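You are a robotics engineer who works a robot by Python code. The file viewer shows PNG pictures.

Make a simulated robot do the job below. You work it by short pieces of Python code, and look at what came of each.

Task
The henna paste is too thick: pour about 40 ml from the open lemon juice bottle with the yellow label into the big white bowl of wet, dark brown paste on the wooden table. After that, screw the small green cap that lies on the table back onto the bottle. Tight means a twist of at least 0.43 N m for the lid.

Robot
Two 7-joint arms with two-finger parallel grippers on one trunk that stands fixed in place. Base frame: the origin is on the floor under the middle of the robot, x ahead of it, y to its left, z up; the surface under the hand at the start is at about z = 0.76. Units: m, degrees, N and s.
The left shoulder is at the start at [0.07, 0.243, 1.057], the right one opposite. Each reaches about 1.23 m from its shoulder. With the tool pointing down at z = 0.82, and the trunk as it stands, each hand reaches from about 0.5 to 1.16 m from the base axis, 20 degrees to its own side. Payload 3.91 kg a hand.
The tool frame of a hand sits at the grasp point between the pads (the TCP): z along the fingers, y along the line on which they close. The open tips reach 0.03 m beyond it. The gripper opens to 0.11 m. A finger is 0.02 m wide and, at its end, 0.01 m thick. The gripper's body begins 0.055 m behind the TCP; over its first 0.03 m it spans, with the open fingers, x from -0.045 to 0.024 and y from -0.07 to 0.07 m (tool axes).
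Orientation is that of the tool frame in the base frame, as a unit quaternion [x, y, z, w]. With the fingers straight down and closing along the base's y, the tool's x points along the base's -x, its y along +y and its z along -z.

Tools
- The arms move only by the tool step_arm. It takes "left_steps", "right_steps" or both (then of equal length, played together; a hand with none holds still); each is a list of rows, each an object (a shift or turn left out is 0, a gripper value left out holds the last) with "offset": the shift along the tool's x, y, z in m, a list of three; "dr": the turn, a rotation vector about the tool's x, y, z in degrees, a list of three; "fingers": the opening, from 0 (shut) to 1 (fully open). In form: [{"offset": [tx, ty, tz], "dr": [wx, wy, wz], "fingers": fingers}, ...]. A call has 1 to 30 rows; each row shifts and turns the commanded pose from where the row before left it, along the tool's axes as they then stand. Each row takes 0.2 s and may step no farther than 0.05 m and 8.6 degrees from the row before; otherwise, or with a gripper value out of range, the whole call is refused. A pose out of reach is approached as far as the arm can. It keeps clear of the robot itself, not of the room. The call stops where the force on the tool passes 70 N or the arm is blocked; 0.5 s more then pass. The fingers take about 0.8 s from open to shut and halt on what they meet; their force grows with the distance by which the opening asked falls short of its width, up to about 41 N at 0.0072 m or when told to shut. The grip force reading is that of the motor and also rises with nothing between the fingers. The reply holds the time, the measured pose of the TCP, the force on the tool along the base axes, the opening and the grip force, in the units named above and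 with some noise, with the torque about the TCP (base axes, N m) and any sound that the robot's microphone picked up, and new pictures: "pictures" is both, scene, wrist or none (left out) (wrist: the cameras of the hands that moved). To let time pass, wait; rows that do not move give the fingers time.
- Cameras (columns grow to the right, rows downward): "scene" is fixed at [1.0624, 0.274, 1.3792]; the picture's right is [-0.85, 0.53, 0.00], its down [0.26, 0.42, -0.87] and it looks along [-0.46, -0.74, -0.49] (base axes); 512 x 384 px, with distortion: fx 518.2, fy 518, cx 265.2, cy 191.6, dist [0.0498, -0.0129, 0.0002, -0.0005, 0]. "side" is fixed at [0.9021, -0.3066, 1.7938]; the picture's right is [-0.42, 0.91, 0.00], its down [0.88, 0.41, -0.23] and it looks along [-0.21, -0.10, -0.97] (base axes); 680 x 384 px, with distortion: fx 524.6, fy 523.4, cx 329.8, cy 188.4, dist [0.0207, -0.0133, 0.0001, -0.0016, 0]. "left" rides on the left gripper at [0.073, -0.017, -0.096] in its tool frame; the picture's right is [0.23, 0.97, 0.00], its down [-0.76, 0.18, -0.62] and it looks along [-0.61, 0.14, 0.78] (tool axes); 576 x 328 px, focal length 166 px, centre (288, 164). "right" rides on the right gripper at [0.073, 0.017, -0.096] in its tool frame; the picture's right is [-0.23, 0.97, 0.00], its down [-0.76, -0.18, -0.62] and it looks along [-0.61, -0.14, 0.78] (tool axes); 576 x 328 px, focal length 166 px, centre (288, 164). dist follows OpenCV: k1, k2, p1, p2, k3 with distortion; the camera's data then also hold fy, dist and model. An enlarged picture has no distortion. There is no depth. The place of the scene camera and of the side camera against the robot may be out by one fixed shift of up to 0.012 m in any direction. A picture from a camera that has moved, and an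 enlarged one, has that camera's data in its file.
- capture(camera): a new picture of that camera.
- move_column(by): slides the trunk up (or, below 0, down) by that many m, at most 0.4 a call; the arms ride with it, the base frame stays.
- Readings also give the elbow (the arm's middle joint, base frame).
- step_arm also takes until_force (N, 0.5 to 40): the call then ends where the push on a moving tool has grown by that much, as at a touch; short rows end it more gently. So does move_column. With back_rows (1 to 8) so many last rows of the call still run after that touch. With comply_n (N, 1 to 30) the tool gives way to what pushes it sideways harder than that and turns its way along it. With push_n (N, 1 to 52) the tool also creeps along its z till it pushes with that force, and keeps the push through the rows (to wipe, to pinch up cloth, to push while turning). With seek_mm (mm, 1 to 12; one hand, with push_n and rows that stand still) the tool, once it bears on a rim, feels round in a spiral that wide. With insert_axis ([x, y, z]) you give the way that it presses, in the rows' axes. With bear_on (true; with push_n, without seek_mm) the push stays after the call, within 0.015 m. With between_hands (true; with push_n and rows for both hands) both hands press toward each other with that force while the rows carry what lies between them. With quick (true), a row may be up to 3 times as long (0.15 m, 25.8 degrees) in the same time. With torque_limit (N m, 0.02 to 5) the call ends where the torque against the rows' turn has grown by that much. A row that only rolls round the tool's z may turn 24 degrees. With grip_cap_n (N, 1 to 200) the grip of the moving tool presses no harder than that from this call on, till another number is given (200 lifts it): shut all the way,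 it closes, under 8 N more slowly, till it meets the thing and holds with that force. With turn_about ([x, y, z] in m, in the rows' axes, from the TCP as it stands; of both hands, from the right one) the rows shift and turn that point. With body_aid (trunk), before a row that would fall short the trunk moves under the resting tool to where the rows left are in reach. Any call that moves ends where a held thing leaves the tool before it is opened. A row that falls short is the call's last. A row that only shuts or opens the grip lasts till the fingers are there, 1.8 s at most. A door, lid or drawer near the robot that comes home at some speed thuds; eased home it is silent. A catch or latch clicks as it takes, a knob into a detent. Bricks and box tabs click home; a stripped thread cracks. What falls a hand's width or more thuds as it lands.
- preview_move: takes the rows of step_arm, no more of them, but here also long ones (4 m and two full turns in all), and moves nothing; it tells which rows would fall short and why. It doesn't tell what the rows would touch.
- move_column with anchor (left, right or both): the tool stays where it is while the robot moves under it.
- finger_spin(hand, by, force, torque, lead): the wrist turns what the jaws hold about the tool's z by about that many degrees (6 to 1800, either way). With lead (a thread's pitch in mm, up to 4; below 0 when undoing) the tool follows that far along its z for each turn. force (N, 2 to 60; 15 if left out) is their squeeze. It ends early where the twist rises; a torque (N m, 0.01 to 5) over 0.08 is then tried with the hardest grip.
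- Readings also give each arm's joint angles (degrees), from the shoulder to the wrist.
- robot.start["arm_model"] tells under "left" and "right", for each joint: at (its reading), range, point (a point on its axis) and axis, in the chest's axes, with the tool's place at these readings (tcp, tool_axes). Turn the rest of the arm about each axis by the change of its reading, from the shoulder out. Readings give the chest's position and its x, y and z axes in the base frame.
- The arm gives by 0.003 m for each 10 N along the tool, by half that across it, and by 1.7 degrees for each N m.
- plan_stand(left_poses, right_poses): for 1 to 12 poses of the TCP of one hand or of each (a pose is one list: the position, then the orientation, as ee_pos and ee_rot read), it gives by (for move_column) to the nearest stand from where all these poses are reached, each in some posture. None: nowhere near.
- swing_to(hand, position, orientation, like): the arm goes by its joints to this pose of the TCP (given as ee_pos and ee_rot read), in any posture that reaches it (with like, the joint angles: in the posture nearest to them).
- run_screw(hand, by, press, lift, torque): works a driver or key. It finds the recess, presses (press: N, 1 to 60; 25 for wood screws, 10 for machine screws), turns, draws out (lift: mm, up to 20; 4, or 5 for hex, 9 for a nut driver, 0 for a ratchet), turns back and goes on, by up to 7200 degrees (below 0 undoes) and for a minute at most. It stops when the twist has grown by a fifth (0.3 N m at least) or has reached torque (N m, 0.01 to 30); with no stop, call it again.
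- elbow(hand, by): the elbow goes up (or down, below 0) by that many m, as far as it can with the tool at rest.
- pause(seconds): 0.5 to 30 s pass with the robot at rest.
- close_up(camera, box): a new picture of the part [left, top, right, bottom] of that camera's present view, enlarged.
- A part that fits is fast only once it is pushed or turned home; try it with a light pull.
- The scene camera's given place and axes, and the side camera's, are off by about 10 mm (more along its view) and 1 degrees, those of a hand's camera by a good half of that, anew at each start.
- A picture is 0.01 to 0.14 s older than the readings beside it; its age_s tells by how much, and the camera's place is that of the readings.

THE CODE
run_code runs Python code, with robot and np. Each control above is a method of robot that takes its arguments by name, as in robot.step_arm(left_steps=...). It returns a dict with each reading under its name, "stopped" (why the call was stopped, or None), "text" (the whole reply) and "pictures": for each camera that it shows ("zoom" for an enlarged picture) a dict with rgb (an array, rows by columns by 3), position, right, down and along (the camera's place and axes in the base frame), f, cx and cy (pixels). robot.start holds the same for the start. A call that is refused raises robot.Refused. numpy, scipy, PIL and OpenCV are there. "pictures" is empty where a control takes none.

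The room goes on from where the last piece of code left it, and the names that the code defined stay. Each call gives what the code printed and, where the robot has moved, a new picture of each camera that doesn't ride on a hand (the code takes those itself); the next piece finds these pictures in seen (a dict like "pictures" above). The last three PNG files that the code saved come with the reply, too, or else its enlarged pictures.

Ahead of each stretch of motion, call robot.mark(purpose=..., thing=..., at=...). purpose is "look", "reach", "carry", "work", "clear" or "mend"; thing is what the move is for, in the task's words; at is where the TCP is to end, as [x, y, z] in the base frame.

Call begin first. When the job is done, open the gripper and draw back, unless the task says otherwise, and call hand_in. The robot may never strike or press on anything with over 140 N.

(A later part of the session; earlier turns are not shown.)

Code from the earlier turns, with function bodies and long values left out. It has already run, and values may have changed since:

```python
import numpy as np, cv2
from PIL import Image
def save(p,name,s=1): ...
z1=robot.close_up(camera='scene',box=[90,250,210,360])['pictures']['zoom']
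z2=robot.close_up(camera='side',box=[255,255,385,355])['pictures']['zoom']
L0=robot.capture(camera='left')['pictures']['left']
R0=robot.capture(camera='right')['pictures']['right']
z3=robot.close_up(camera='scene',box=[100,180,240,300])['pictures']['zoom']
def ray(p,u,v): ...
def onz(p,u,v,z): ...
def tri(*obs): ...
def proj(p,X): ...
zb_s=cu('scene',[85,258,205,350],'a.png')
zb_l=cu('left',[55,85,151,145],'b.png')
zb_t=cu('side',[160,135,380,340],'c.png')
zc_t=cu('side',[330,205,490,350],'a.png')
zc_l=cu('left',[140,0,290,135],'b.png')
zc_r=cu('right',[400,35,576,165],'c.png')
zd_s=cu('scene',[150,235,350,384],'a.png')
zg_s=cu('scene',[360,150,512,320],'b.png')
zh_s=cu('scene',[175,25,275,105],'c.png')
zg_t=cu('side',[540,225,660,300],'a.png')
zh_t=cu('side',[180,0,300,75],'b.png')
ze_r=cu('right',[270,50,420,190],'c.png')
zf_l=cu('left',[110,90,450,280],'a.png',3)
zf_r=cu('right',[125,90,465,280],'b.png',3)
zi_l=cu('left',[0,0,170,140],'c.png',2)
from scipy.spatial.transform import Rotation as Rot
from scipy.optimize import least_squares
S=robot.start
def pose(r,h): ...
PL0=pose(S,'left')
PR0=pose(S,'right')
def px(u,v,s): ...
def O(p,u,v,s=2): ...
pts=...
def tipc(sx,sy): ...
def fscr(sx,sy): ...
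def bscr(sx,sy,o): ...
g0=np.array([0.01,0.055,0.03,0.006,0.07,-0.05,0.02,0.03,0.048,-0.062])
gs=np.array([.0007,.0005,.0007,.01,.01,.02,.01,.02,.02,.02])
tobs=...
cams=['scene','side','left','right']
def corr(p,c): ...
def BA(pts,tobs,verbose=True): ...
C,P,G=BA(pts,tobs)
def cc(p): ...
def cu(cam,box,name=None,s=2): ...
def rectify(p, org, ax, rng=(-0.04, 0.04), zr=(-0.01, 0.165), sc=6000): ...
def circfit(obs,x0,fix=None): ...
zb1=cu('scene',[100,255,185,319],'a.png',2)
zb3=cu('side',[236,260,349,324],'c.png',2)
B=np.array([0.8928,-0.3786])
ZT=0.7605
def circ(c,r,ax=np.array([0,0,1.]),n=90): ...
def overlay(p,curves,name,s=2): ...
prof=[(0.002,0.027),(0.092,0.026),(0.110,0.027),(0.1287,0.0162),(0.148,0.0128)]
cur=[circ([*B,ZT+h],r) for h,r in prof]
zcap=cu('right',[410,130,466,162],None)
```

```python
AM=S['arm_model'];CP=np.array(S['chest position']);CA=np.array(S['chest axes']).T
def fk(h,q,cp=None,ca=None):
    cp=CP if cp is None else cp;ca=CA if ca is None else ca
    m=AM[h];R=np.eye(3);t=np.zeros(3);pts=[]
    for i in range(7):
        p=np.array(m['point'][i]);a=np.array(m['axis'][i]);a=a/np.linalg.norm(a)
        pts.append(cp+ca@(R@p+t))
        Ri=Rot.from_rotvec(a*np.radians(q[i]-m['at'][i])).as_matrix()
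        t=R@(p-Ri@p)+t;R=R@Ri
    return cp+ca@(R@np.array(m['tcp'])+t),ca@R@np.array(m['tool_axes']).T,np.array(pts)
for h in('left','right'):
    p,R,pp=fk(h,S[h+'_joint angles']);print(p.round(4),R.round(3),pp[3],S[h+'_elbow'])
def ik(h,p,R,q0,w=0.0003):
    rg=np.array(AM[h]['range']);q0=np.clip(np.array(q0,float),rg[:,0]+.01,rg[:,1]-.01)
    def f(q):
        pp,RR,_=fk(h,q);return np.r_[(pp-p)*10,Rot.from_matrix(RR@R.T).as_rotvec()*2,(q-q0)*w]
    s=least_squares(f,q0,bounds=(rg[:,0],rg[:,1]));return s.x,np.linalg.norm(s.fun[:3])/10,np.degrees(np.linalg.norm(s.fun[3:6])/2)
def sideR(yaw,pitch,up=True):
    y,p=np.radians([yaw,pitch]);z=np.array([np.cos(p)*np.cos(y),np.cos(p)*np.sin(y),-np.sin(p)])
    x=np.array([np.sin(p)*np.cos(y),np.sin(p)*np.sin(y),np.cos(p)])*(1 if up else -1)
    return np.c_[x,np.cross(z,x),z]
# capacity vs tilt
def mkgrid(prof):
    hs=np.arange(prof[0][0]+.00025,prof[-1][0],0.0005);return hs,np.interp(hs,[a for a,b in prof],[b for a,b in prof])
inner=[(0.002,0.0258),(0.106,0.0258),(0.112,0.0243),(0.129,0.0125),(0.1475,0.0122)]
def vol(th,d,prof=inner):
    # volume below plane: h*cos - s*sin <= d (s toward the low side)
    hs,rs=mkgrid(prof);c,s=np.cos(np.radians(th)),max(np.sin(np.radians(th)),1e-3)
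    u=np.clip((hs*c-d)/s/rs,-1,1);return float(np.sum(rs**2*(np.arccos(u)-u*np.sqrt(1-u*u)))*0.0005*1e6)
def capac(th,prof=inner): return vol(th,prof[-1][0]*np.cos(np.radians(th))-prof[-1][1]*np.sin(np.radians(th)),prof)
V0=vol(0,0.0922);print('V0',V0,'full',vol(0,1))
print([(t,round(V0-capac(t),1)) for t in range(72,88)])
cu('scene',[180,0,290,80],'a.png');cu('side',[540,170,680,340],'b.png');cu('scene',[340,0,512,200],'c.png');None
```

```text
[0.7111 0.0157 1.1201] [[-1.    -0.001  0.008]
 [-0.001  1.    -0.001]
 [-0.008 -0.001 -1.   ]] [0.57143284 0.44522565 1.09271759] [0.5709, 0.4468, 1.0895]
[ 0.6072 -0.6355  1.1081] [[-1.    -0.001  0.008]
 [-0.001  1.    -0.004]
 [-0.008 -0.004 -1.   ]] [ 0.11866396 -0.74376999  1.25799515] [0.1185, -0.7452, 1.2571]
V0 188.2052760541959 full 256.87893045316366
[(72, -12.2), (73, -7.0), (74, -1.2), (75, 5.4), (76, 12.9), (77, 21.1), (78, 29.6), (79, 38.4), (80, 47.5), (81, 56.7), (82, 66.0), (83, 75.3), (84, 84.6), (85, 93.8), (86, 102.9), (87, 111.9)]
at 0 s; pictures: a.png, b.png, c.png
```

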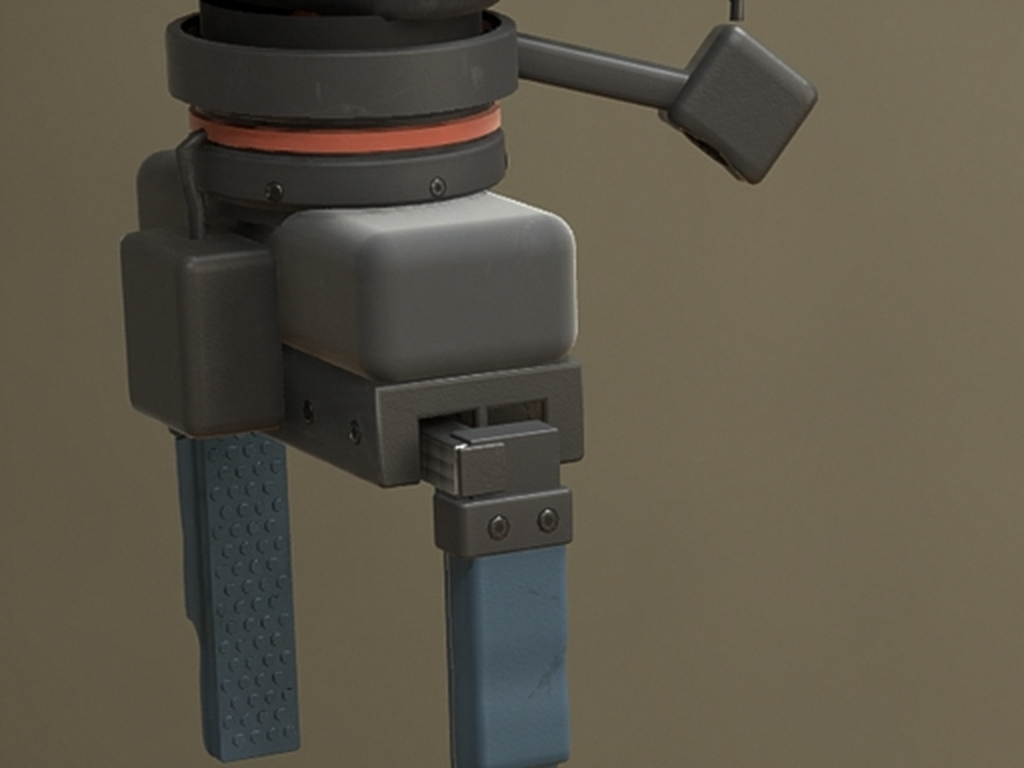

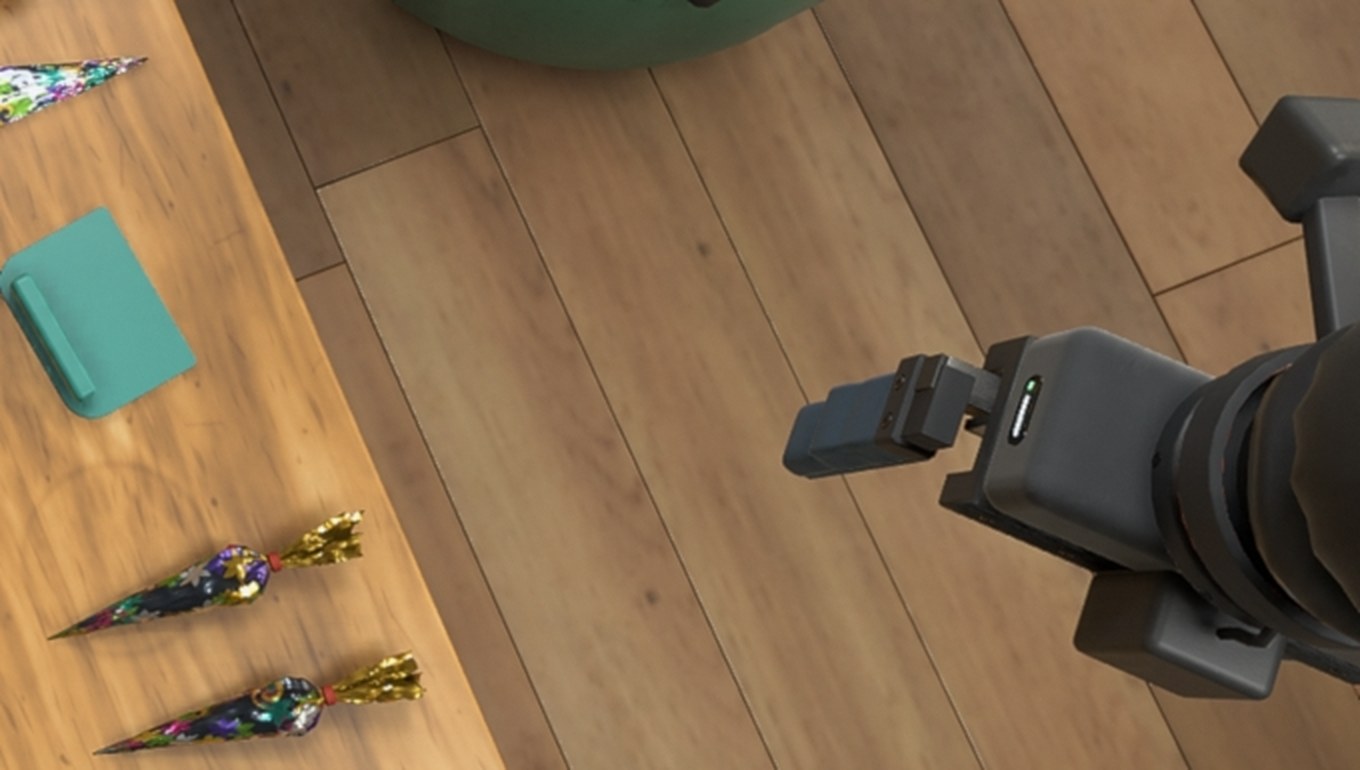

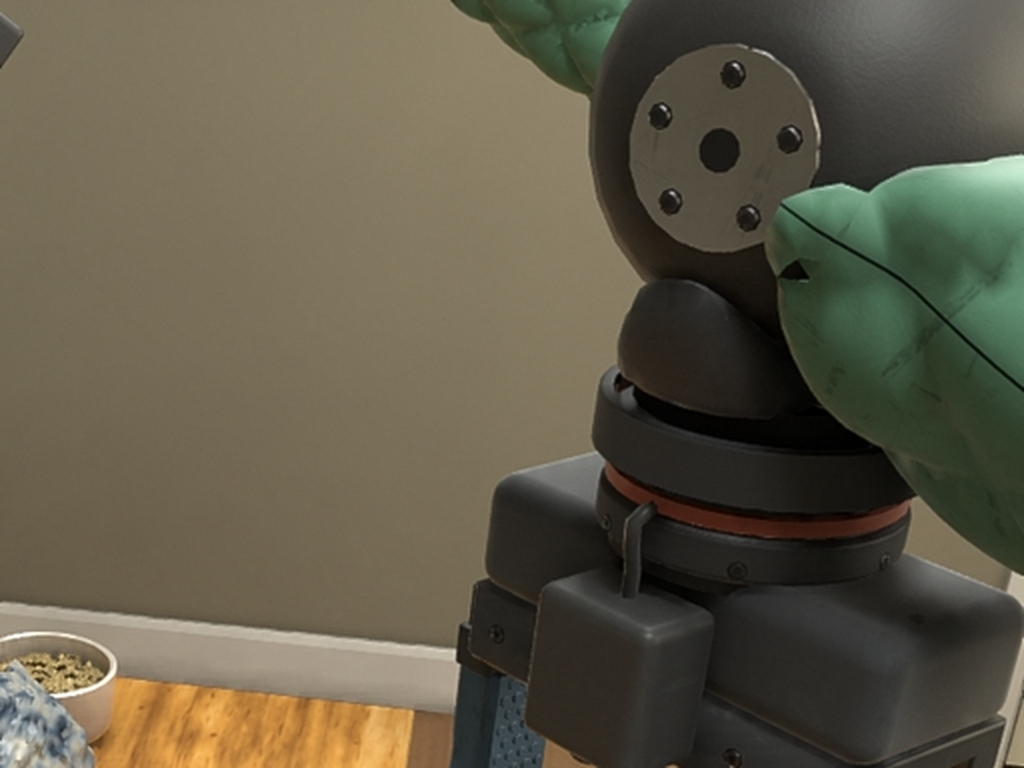

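```python
from scipy.spatial.transform import Slerp
def rows_from(p0,R0,poses,fing=None):
    rows=[];p,R=np.array(p0),R0
    for i,(pn,Rn) in enumerate(poses):
        r={'offset':[float(v) for v in R.T@(pn-p)],'dr':[float(v) for v in np.degrees(Rot.from_matrix(R.T@Rn).as_rotvec())]}
        if fing is not None:
            f=fing[i] if hasattr(fing,'__len__') else fing
            if f is not None: r['fingers']=float(f)
        rows.append(r);p,R=np.array(pn),Rn
    return rows
def ease(n,e=1.0):
    t=np.arange(1,n+1)/n;return (1-e)*t+e*(0.5-0.5*np.cos(np.pi*t))
def lin(p0,R0,p1,R1,n,e=0.0):
    sl=Slerp([0,1],Rot.from_matrix([R0,R1]));return [(np.array(p0)+(np.array(p1)-p0)*t,sl(min(t,1)).as_matrix()) for t in ease(n,e)]
def Rz(a): return Rot.from_euler('z',a,degrees=True).as_matrix()
def track(h,poses,q,every=4):
    for i,(p,R) in enumerate(poses):
        q,e1,e2=ik(h,p,R,q)
        if i%every==every-1 or i==len(poses)-1: print(i,q.round(0),round(e1,4),round(e2,1),'elbow',fk(h,q)[2][3].round(2))
    return q
for up,pitch in((True,15),(False,30)):
    Rg=sideR(-10,pitch,up);pg=np.array([*B,0.83]);pre=pg-Rg[:,2]*0.10
    print('up',up,np.degrees(Rot.from_matrix(PR0[1].T@Rg).as_rotvec()))
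    q=track('right',lin(*PR0,pre,Rg,24),S['right_joint angles'])
    q=track('right',lin(pre,Rg,pg,Rg,4),q)
    q=track('right',lin(pg,Rg,[0.81,-0.48,0.91],Rg@Rz(90),12),q)
Rd=np.diag([-1.,1,-1])
print('left')
q=track('left',lin(*PL0,[0.9128,-0.2472,0.793],Rd,12),S['left_joint angles'])
q=track('left',lin([0.9128,-0.2472,0.793],Rd,[*B,0.95],Rd,12),q)
r=robot.preview_move(left_steps=rows_from(*PL0,[(np.array([0.9128,-0.2472,0.793]),Rd),(np.array([*B,0.95]),Rd),(np.array([*B,0.92]),Rd)]));print(r['text'])
```

```text
up True [ 104.73439837    9.13922053 -136.21027828]
3 [-15. 120.  15. 109. 100. -85.   3.] 0.0 0.0 elbow [ 0.18 -0.71  1.31]
7 [-23. 127.  16. 115.  84. -79.  -4.] 0.0 0.0 elbow [ 0.23 -0.67  1.35]
11 [-30. 135.  15. 121.  65. -73.  -9.] 0.0 0.0 elbow [ 0.29 -0.62  1.38]
15 [-36. 141.  14. 124.  44. -71. -12.] 0.0 0.0 elbow [ 0.35 -0.57  1.38]
19 [-43. 147.  11. 124.  22. -69. -18.] 0.0 0.0 elbow [ 0.41 -0.53  1.37]
23 [-49. 147.  12. 121.   1. -65. -31.] 0.0 0.0 elbow [ 0.44 -0.53  1.33]
3 [-57. 147.  17. 108.   1. -57. -33.] 0.0 0.0 elbow [ 0.47 -0.53  1.28]
3 [-56. 134.  24. 111.  -1. -56. -17.] 0.0 0.0 elbow [ 0.41 -0.62  1.24]
7 [-56. 121.  32. 115.  -0. -54.  -1.] 0.0 0.0 elbow [ 0.34 -0.69  1.2 ]
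11 [-57. 111.  39. 118.   2. -51.  17.] 0.0 0.0 elbow [ 0.27 -0.74  1.15]
up False [  5.22733921 -59.95609551   9.07496274]
3 [ -9. 111.  15. 108. 107. -79.  24.] 0.0 0.0 elbow [ 0.14 -0.74  1.26]
7 [-15. 113.  16. 113.  98. -66.  34.] 0.0 0.0 elbow [ 0.16 -0.74  1.26]
11 [-22. 115.  18. 117.  85. -54.  48.] 0.0 0.0 elbow [ 0.19 -0.73  1.27]
15 [-31. 119.  23. 120.  66. -47.  69.] 0.0 0.0 elbow [ 0.24 -0.71  1.27]
19 [-44. 121.  30. 121.  43. -49.  90.] 0.0 0.0 elbow [ 0.3  -0.69  1.25]
23 [-56. 126.  37. 120.  24. -55. 107.] 0.0 0.0 elbow [ 0.36 -0.67  1.22]
3 [-64. 131.  39. 107.  22. -48. 110.] 0.0 0.0 elbow [ 0.42 -0.63  1.2 ]
3 [-66. 122.  47. 110.  24. -50. 129.] 0.0 0.0 elbow [ 0.36 -0.69  1.16]
7 [-66. 115.  51. 113.  26. -50. 151.] 0.0 0.0 elbow [ 0.31 -0.72  1.14]
11 [-66. 108.  56. 116.  30. -50. 172.] 0.0003 0.2 elbow [ 0.26 -0.75  1.12]
left
3 [  87.   17.  -71.   89.  -93.  108. -109.] 0.0 0.0 elbow [0.6  0.36 1.05]
7 [  84.    7.  -77.   74. -100.  100. -115.] 0.0 0.0 elbow [0.61 0.27 1.01]
11 [  81.   -7.  -80.   49. -104.   92. -125.] 0.0 0.0 elbow [0.6  0.14 0.98]
3 [  84.  -12.  -79.   44. -103.   94. -125.] 0.0 0.0 elbow [0.59 0.1  1.01]
7 [  88.  -18.  -78.   36. -102.   96. -127.] 0.0 0.0 elbow [0.57 0.04 1.04]
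11 [  96.  -23.  -90.   29.  -86.   92. -128.] 0.0045 1.2 elbow [ 0.55 -0.    1.11]
left hand would fall short: row 2, 3 (row 2: joint 2 at its end (1 is at the shoulder); short by 0.009 m and 0.0 degrees; no clear posture reaches the last pose from here; it does with the tool turned by [0.0, -30.0, 0.0] degrees about the base axes; with body_aid the robot looks for a place from which the rows are in reach)
at 0 s; pictures: scene, side
```

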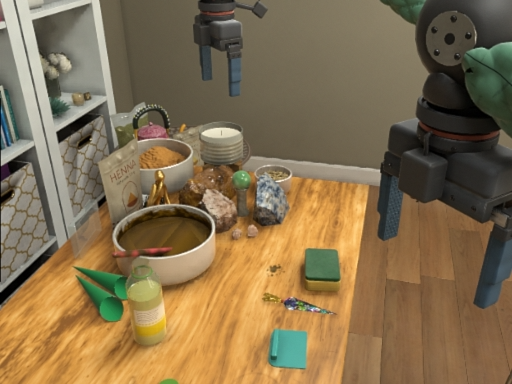

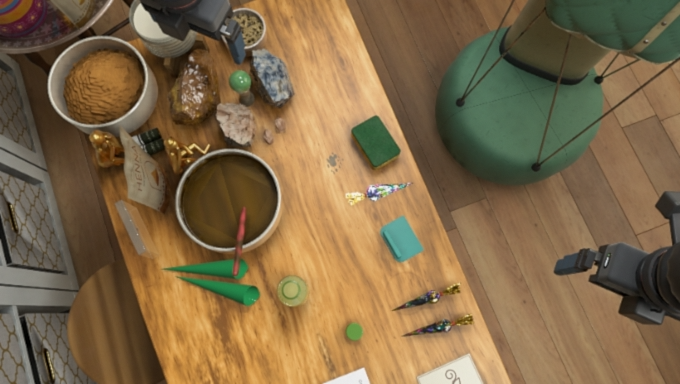

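```python
def bez(Ps,t):
    Ps=[np.array(p,float) for p in Ps]
    while len(Ps)>1: Ps=[a+(b-a)*t for a,b in zip(Ps[:-1],Ps[1:])]
    return Ps[0]
def chk(rows): return round(max(np.linalg.norm(r['offset']) for r in rows),4),round(max(np.linalg.norm(r['dr']) for r in rows),2)
BOWL=np.array([0.7888,-0.5618])
def gpts(op):
    g=[]
    for s in(-1,1):
        for x in(-.01,.01):
            for z in np.linspace(-0.055,0.03,9):
                g+=[[x,s*op/2,z],[x,s*(op/2+(0.01 if z>0.005 else 0.017)),z]]
    for x in(-.024,0,.024):
        for y in np.linspace(-.06,.06,9):
            for z in(-.055,-.075,-.1): g.append([x,y,z])
    for y in(-.015,.015):
        for z in(-.055,-.09): g.append([-.045,y,z])
    g+=[[.073,.017,-.09],[.095,.02,-.11],[.073,-.017,-.09]]
    for z,r in((-.12,.036),(-.16,.05),(-.19,.06),(-.22,.05)):
        for a in np.linspace(0,6.28,12): g.append([r*np.cos(a),r*np.sin(a),z])
    return np.array(g)
def dcyl(W,c,r,zt):
    dr=np.linalg.norm(W[:,:2]-c,axis=1)-r;dz=W[:,2]-zt
    return np.min(np.where((dr>0)&(dz>0),np.hypot(dr,dz),np.maximum(dr,dz)))
def dseg(W,a,b,r):
    t=np.clip((W-a)@(b-a)/((b-a)@(b-a)),0,1);return np.min(np.linalg.norm(W-a-t[:,None]*(b-a),axis=1))-r
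sc0=dict(S['pictures']['scene'],cam='scene');sd0=dict(S['pictures']['side'],cam='side')
print('sphere',tri((cc(sc0),241,180),(cc(sd0),239,81)),'blue',tri((cc(sc0),268,181),(cc(sd0),268,66)),'pink',tri((cc(sc0),218,197),(cc(sd0),234,118)),'sponge',tri((cc(sc0),322,264),(cc(sd0),375,141)))
def clear(poses,op,extra=None,bottle=None):
    g=gpts(op) if extra is None else np.r_[gpts(op),extra]
    W=np.concatenate([p+g@R.T for p,R in poses])
    d=dict(table=W[:,2].min()-ZT,bowl=dcyl(W,BOWL,.099,.832),spat=dseg(W,P['sptip'],P['spend'],.008),rocks=dcyl(W,[.58,-.62],.12,.88),sponge=dcyl(W,[.56,-.33],.06,.80))
    if bottle is not None: d['bottle']=dcyl(W,bottle,.027,.908)
    return {k:round(float(v),3) for k,v in d.items()}
Rg=sideR(-10,15,True);pg=np.array([*B,0.8325])-0.003*Rg[:,2];pre=pg-Rg[:,2]*0.075
sl=Slerp([0,1],Rot.from_matrix([PR0[1],Rg]))
n=26;ts=ease(n,0.35)
path=[(bez([PR0[0],[0.66,-0.47,1.05],pre-Rg[:,2]*0.10,pre],t),sl(min(1,t/0.95)).as_matrix()) for t in ts]
rowsA=rows_from(*PR0,path);print(chk(rowsA),clear(path,.11,bottle=B),clear([(pg,Rg)],.11,bottle=B))
r=robot.preview_move(right_steps=rows_from(*PR0,path+[(pg,Rg),(pg+[0,0,.06],Rg),(np.array([0.80,-0.49,0.90]),Rg@Rz(88))]));print(r['text'])
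B2=B+np.array([-0.022,0.028])
for yaw in (0,):
    r=robot.preview_move(left_steps=rows_from(*PL0,[(np.array([0.9128,-0.2472,0.793]),Rd),(np.array([0.9,-0.27,0.95]),Rd),(np.array([*B2,0.96]),Rd),(np.array([*B2,0.92]),Rd),(np.array([*B2,0.92]),Rd@Rz(120)),(np.array([*B2,0.92]),Rd@Rz(240))]));print(r['text'])
```

```text
sphere (array([ 0.5724, -0.6437,  0.8457]), [0.0001, 0.0001]) blue (array([ 0.5223, -0.6065,  0.8465]), [0.0014, 0.0014]) pink (array([ 0.6411, -0.6232,  0.8315]), [0.0003, 0.0003]) sponge (array([ 0.5557, -0.358 ,  0.7866]), [0.0005, 0.0005])
(np.float64(0.0229), np.float64(8.35)) {'table': 0.063, 'bowl': 0.03, 'spat': 0.063, 'rocks': 0.067, 'sponge': 0.046, 'bottle': 0.043} {'table': 0.044, 'bowl': 0.029, 'spat': 0.035, 'rocks': 0.125, 'sponge': 0.065, 'bottle': 0.023}
every row is in reach
left hand would fall short: row 5, 6 (row 5: joint 7 at its end (1 is at the shoulder); short by 0.001 m and 69.0 degrees; another posture of the arm reaches the last pose; with body_aid the robot looks for a place from which the rows are in reach)
at 0 s; pictures: scene, side
```

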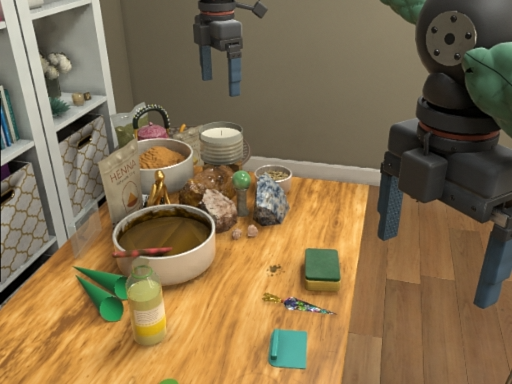

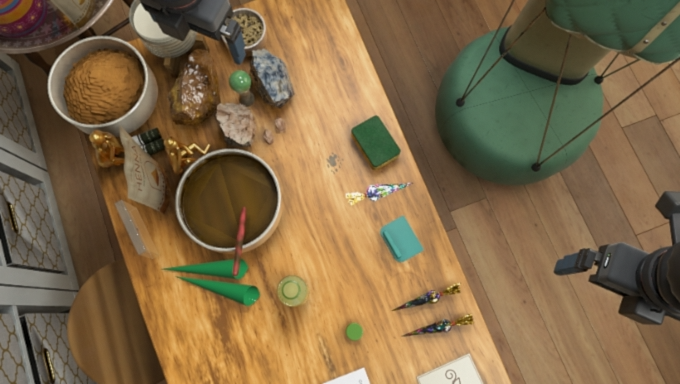

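```python
robot.mark(purpose='reach',thing='lemon juice bottle',at=[float(v) for v in pg])
r=robot.step_arm(right_steps=rowsA,pictures='wrist');print(r['text'])
last=r;cmdR=path[-1]
p,R=pose(r,'right');print(p-pre,np.degrees(Rot.from_matrix(R.T@Rg).as_rotvec()))
w1=r['pictures']['right'];w1['cam']='right'
overlay(w1,cur,'a.png')
```

```text
time_s: 6.2
left_ee_pos: [0.7209, 0.0111, 1.1132]
left_ee_rot: [0.0, 1.0, 0.001, -0.001]
left_wrist_force: [-0.9, -0.4, -0.5]
left_moment: [-0.04, -0.05, 0.01]
left_opening: 0.1099
left_grasp_force: 0.1
left_joint angles: [92.3, 25.3, -64.8, 100.3, -83.2, 115.2, -103.0]
left_elbow: [0.5718, 0.4409, 1.0931]
right_ee_pos: [0.8189, -0.3649, 0.8548]
right_ee_rot: [0.791, -0.07, 0.606, 0.051]
right_wrist_force: [0.2, 0.5, -0.4]
right_moment: [0.0, -0.01, 0.03]
right_opening: 0.11
right_grasp_force: 0.0
right_joint angles: [-52.5, 137.3, 21.0, 120.2, 0.7, -64.1, -43.5]
right_elbow: [0.4137, -0.5991, 1.2778]
right joints allow a turn about the tool's z of: [230.0, -140.0]
trunk travel left (down, up): [-0.502, 0.438]
chest position: [0.0119, -0.0023, 1.0565]
chest axes: [[1.0, 0.0001, -0.01], [0.0, 1.0, 0.0019], [0.01, -0.0019, 0.9999]]
[0.0002976  0.00061696 0.00211211] [-0.12739749  0.10802185 -0.21233525]
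at 6 s; pictures: scene, side, a.png
```

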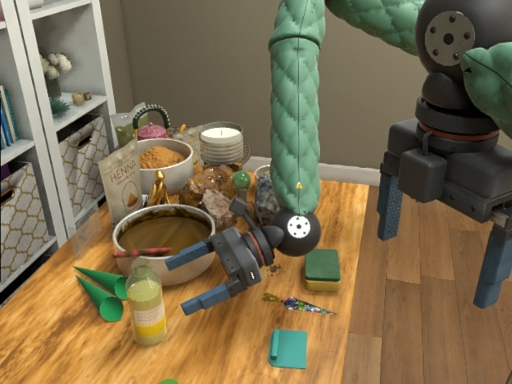

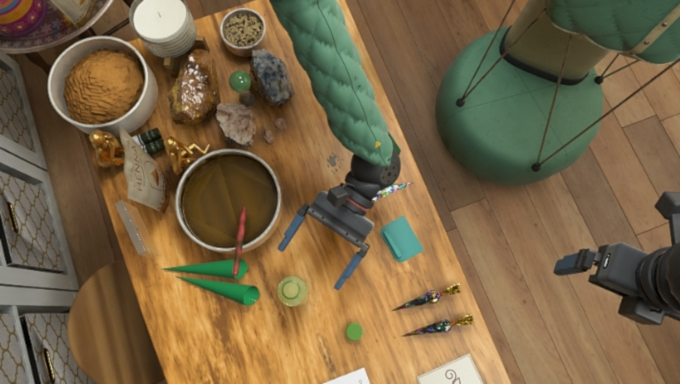

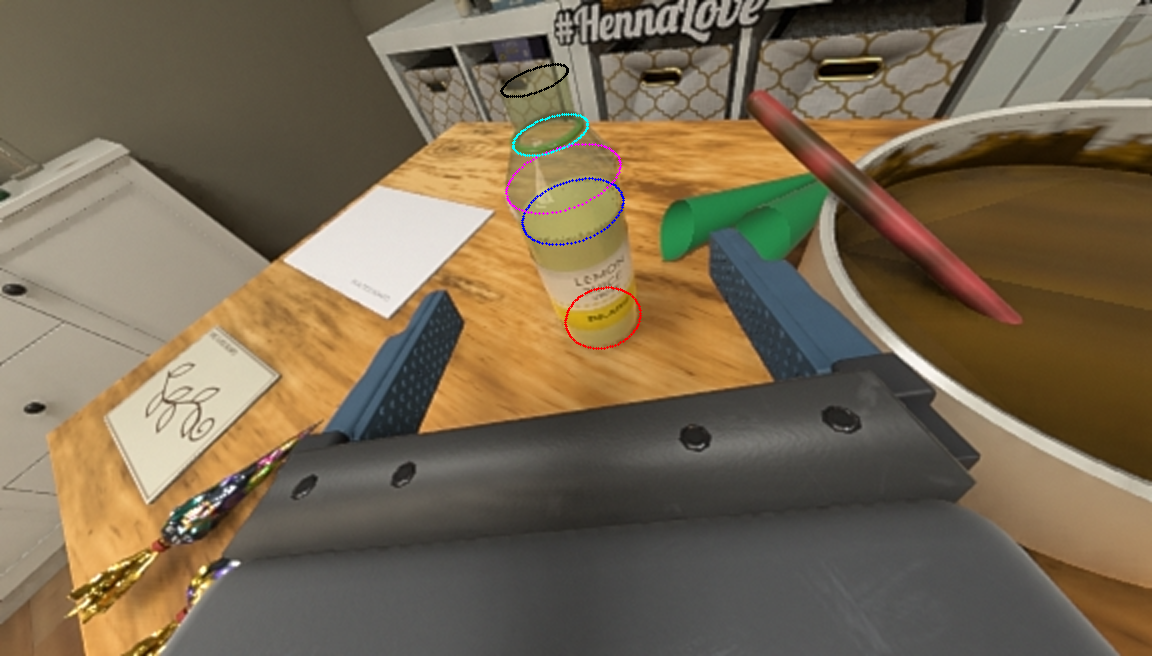

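```python
w2=cu('right',[210,22,360,130],'a.png',3)
overlay(w2,cur,'b.png',3)
w3=cu('right',[230,100,370,180],'c.png',2)
```

```text
at 6 s; pictures: a.png, b.png, c.png
```

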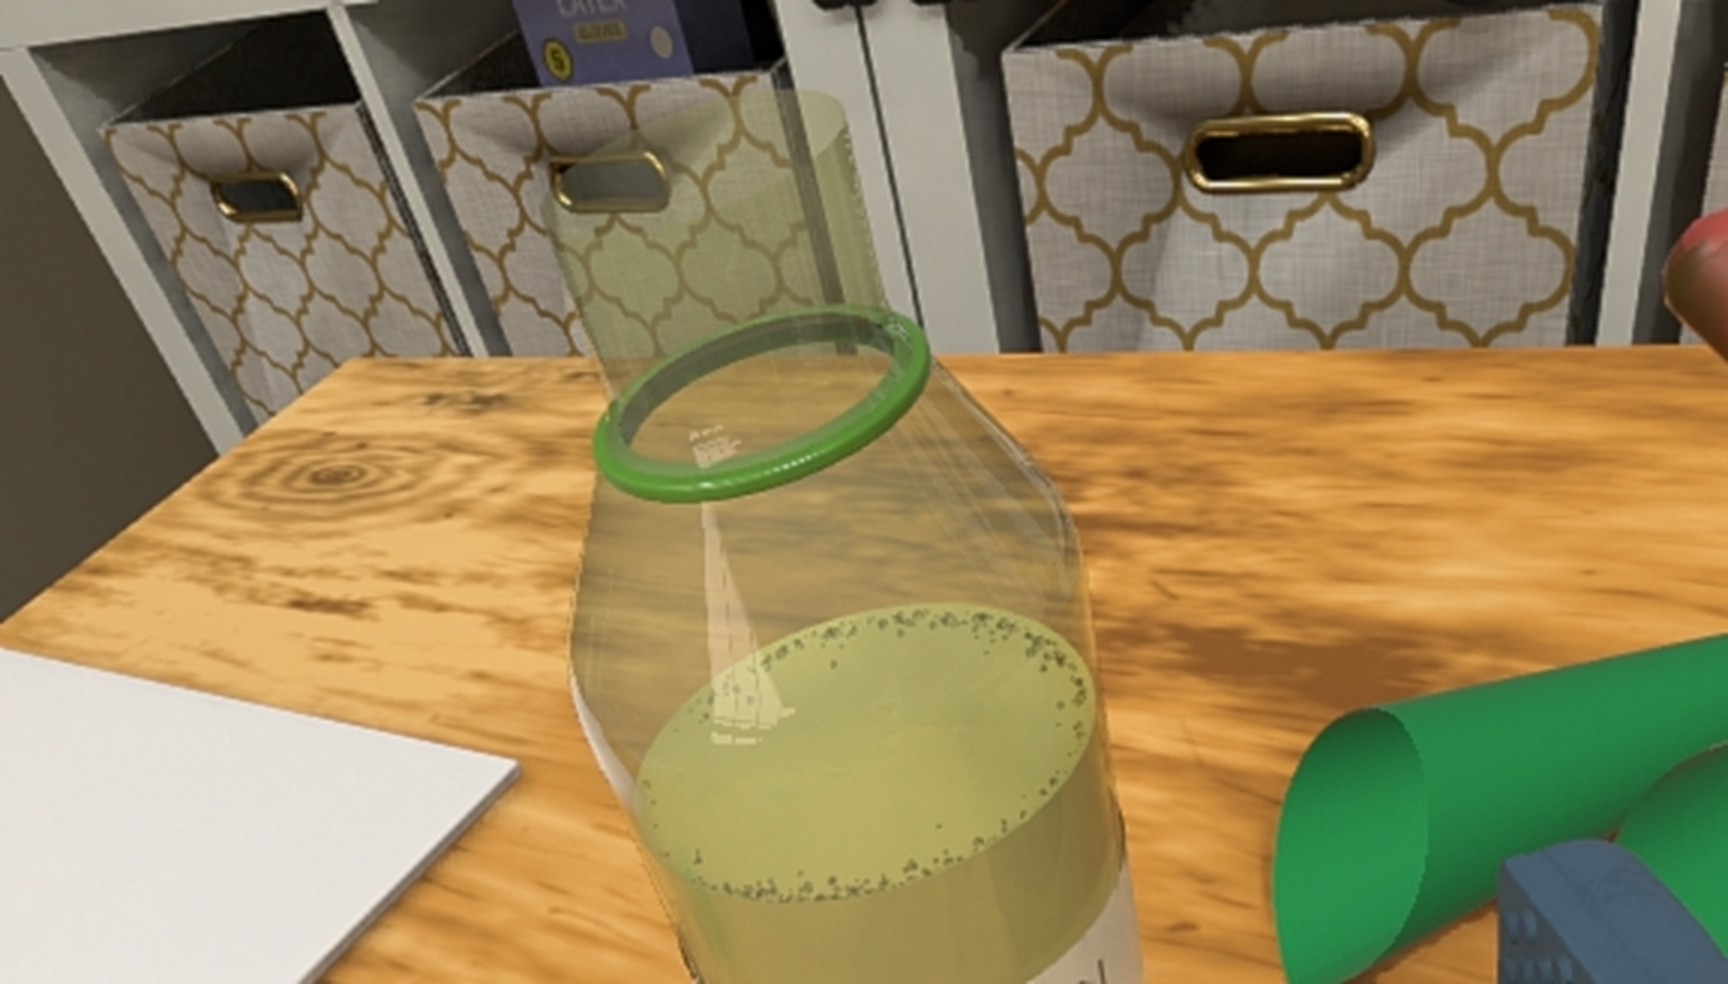

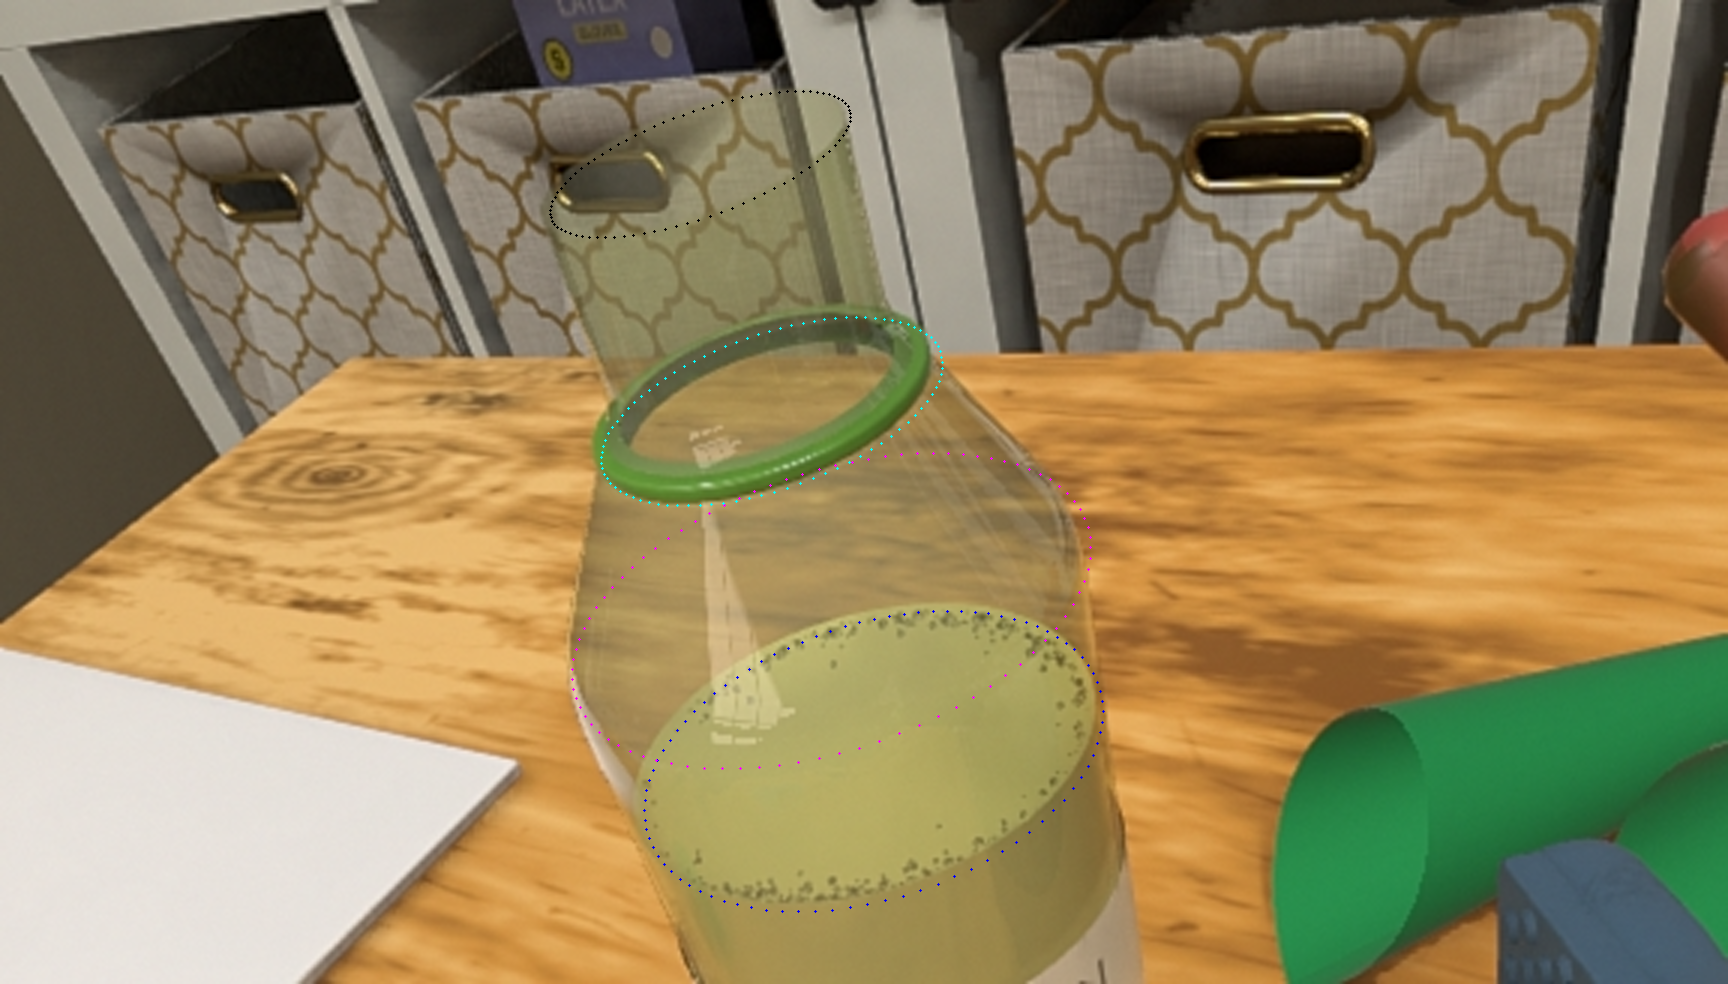

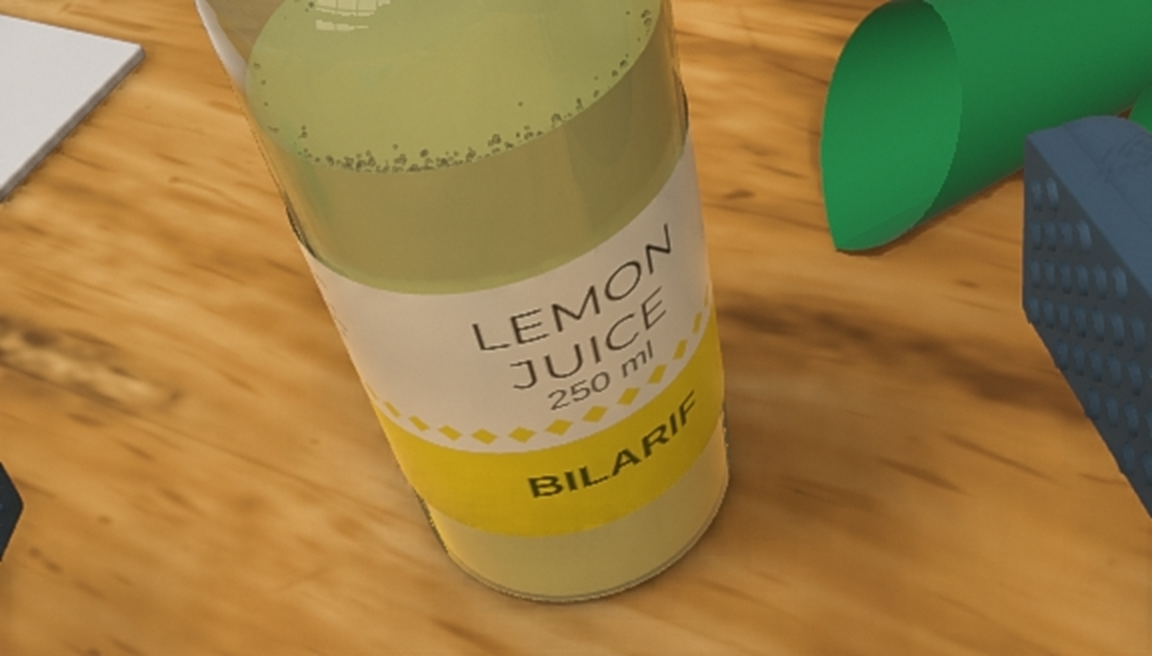

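```python
path=lin(*cmdR,pg,Rg,6,0.6)
rows=rows_from(*cmdR,path,[1,1,0.9,0.8,0.72,0.66])+[{'fingers':0.0}]+[{}]*3
r=robot.step_arm(right_steps=rows,grip_cap_n=16,pictures='wrist');print(r['text'])
last=r;cmdR=path[-1]
p,R=pose(r,'right');print(p-pg,np.degrees(Rot.from_matrix(R.T@Rg).as_rotvec()))
PG=(p,R)
w4=r['pictures']['right'];w4['cam']='right'
overlay(w4,cur,'a.png')
w5=cu('right',[170,0,400,170],'b.png',3)
s5=cu('scene',[100,255,220,350]);overlay(s5,cur,'c.png')
```

```text
time_s: 10.7
left_ee_pos: [0.7209, 0.0111, 1.1132]
left_ee_rot: [0.0, 1.0, 0.001, -0.001]
left_wrist_force: [-0.4, 0.5, 0.5]
left_mean force: [0.07, 0.11, -0.05]
left_moment: [-0.03, 0.01, -0.02]
left_opening: 0.1099
left_grasp_force: 0.0
left_joint angles: [92.3, 25.3, -64.8, 100.4, -83.2, 115.2, -103.0]
left_elbow: [0.5719, 0.4445, 1.0944]
right_ee_pos: [0.8898, -0.3783, 0.8356]
right_ee_rot: [0.79, -0.07, 0.606, 0.054]
right_wrist_force: [0.1, -1.0, 0.2]
right_mean force: [0.24, -0.32, 0.04]
right_moment: [-0.04, 0.03, 0.0]
right_opening: 0.0532
right_grasp_force: 16.4
right_joint angles: [-58.8, 138.0, 26.1, 110.0, 0.8, -58.6, -45.4]
right_elbow: [0.4389, -0.5904, 1.2429]
right joints allow a turn about the tool's z of: [220.0, -130.0]
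trunk travel left (down, up): [-0.502, 0.438]
chest position: [0.0123, -0.0024, 1.0569]
chest axes: [[0.9999, 0.0, -0.0104], [0.0, 1.0, 0.0019], [0.0104, -0.0019, 0.9999]]
[-0.00014625 -0.00020319  0.00232354] [ 0.15041667  0.01478673 -0.01182751]
at 11 s; pictures: scene, side, a.png, b.png, c.png
```

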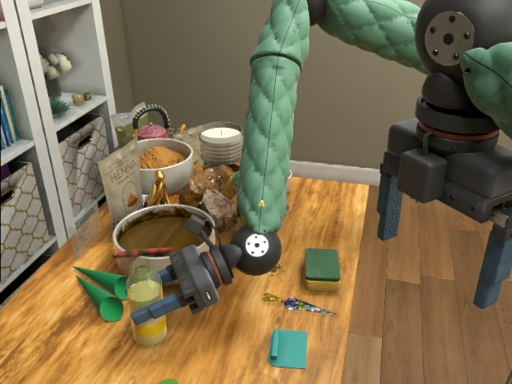

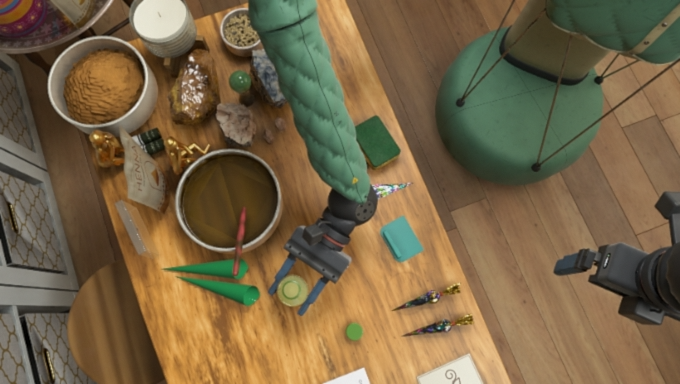

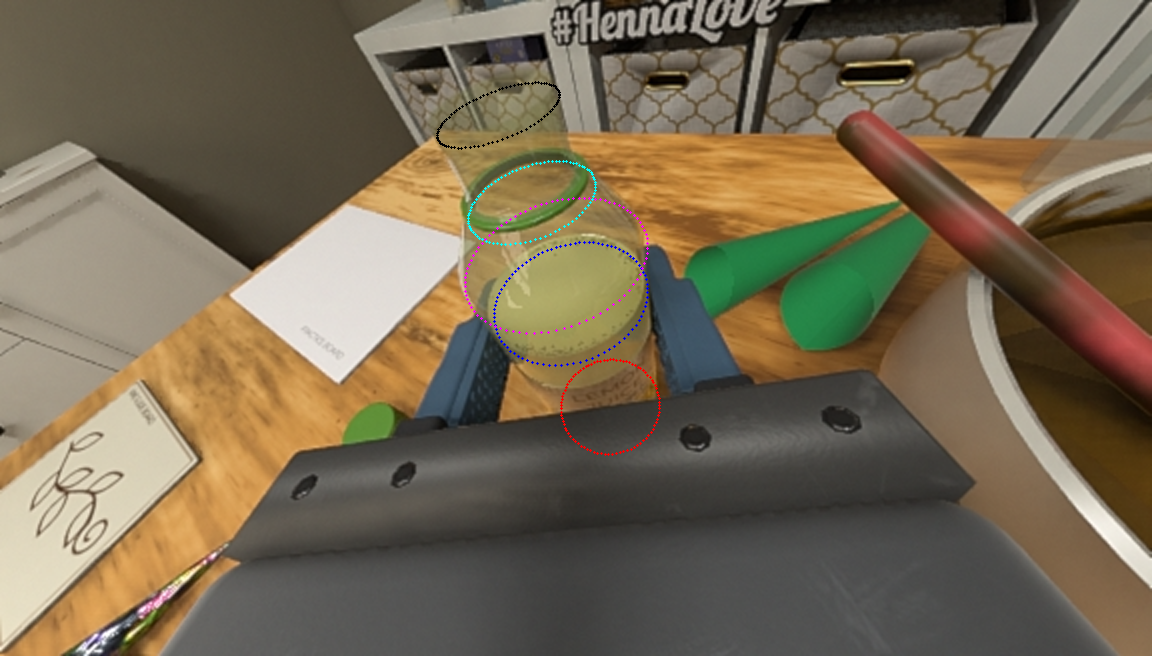

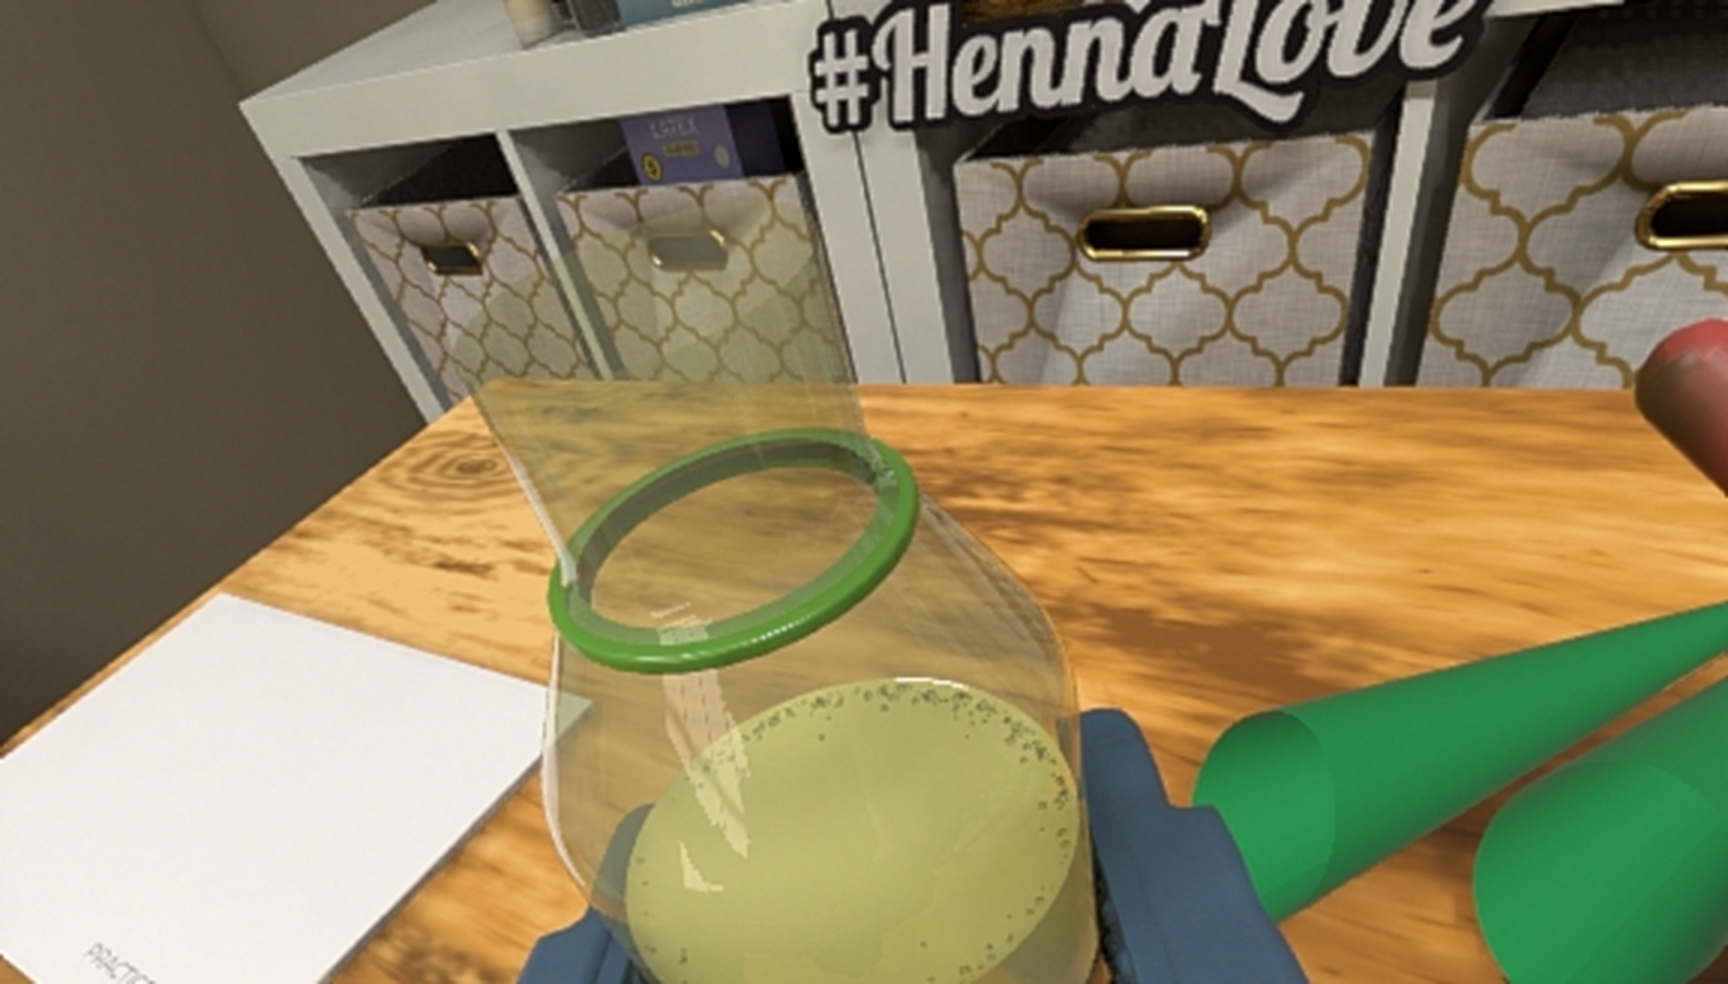

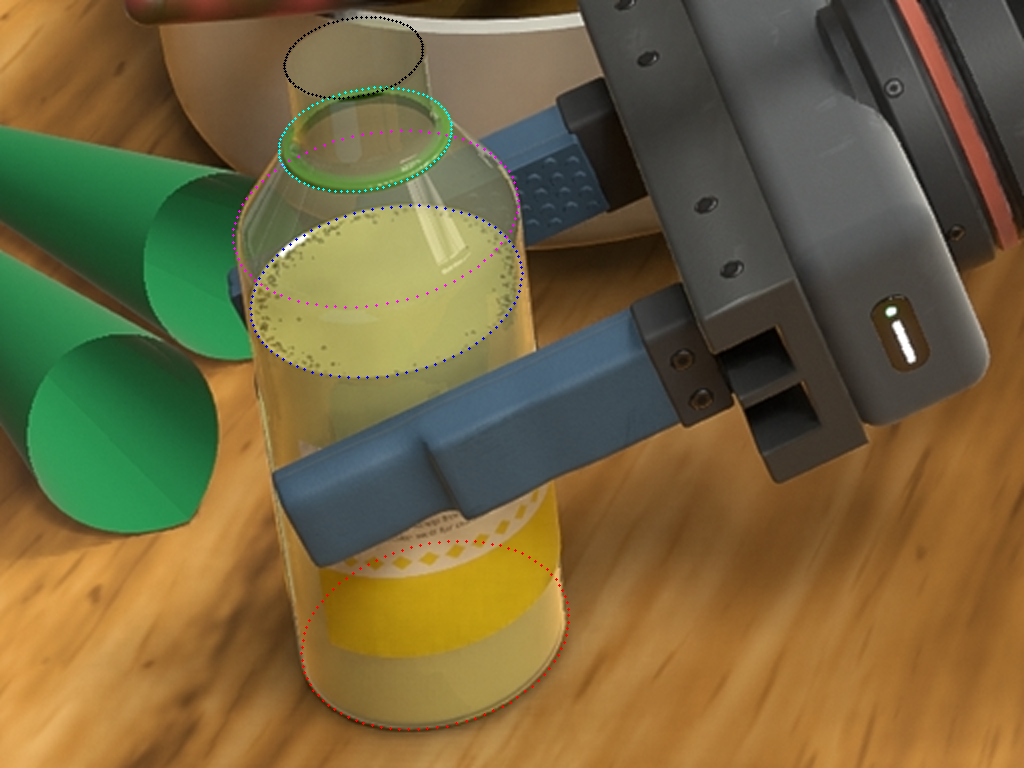

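```python
for w,ps in((R0,PR0),(w4,PG),(w5,PG)):
    print((ps[1].T@(w['position']-ps[0])).round(4),(ps[1].T@w['along']).round(4),(ps[1].T@w['right']).round(4))
print('liq w5',circfit([O(w5,627,890,3),O(w5,900,678,3),O(w5,1077,820,3),O(w5,760,712,3),O(w5,1000,950,3),O(w5,1030,722,3),O(w5,670,787,3),O(w5,660,970,3),O(w2,637,810,3),O(w2,940,603,3),O(w2,1096,700,3),O(w2,800,903,3),O(w2,990,848,3),O(w2,760,650,3)],[0.89,-0.38,0.85,0.026]))
overlay(w5,cur,'a.png',3)
def toolcurves(ps,op):
    t,R=ps;return [np.array([t+R@np.array([sx*.0097,sy*(op/2+.001),.03]) for sx in(-1,1) for sy in(-1,1)]+[t+R@np.array([sx*G[3],sy*(G[4]-.055+op/2),G[5]]) for sx in(-1,1) for sy in(-1,1)]+[t+R@bscr(sx,sy,o)(G) for sx in(-1,1) for sy in(-1,1) for o in(0,1)])]
overlay(s5,toolcurves(PG,.0532),'b.png')
t5=cu('side',[250,220,390,325]);overlay(t5,toolcurves(PG,.0532)+cur[3:],'c.png')
```

```text
[ 0.0712  0.0169 -0.0957] [-0.6084 -0.1407  0.7811] [-0.2252  0.9743  0.    ]
[ 0.0743  0.0162 -0.0961] [-0.6066 -0.1425  0.7821] [-0.227   0.9739  0.0012]
[ 0.0743  0.0162 -0.0961] [-0.6066 -0.1425  0.7821] [-0.227   0.9739  0.0012]
liq w5 (array([ 0.902, -0.378,  0.848,  0.028]), array([ 0.9,  0. ,  0.4,  0.6, -0.1, -0.3,  0.4,  0.3, -1.1, -0.3,  0.2,
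       -0.6,  0.3, -0.6]))
at 11 s; pictures: a.png, b.png, c.png
```

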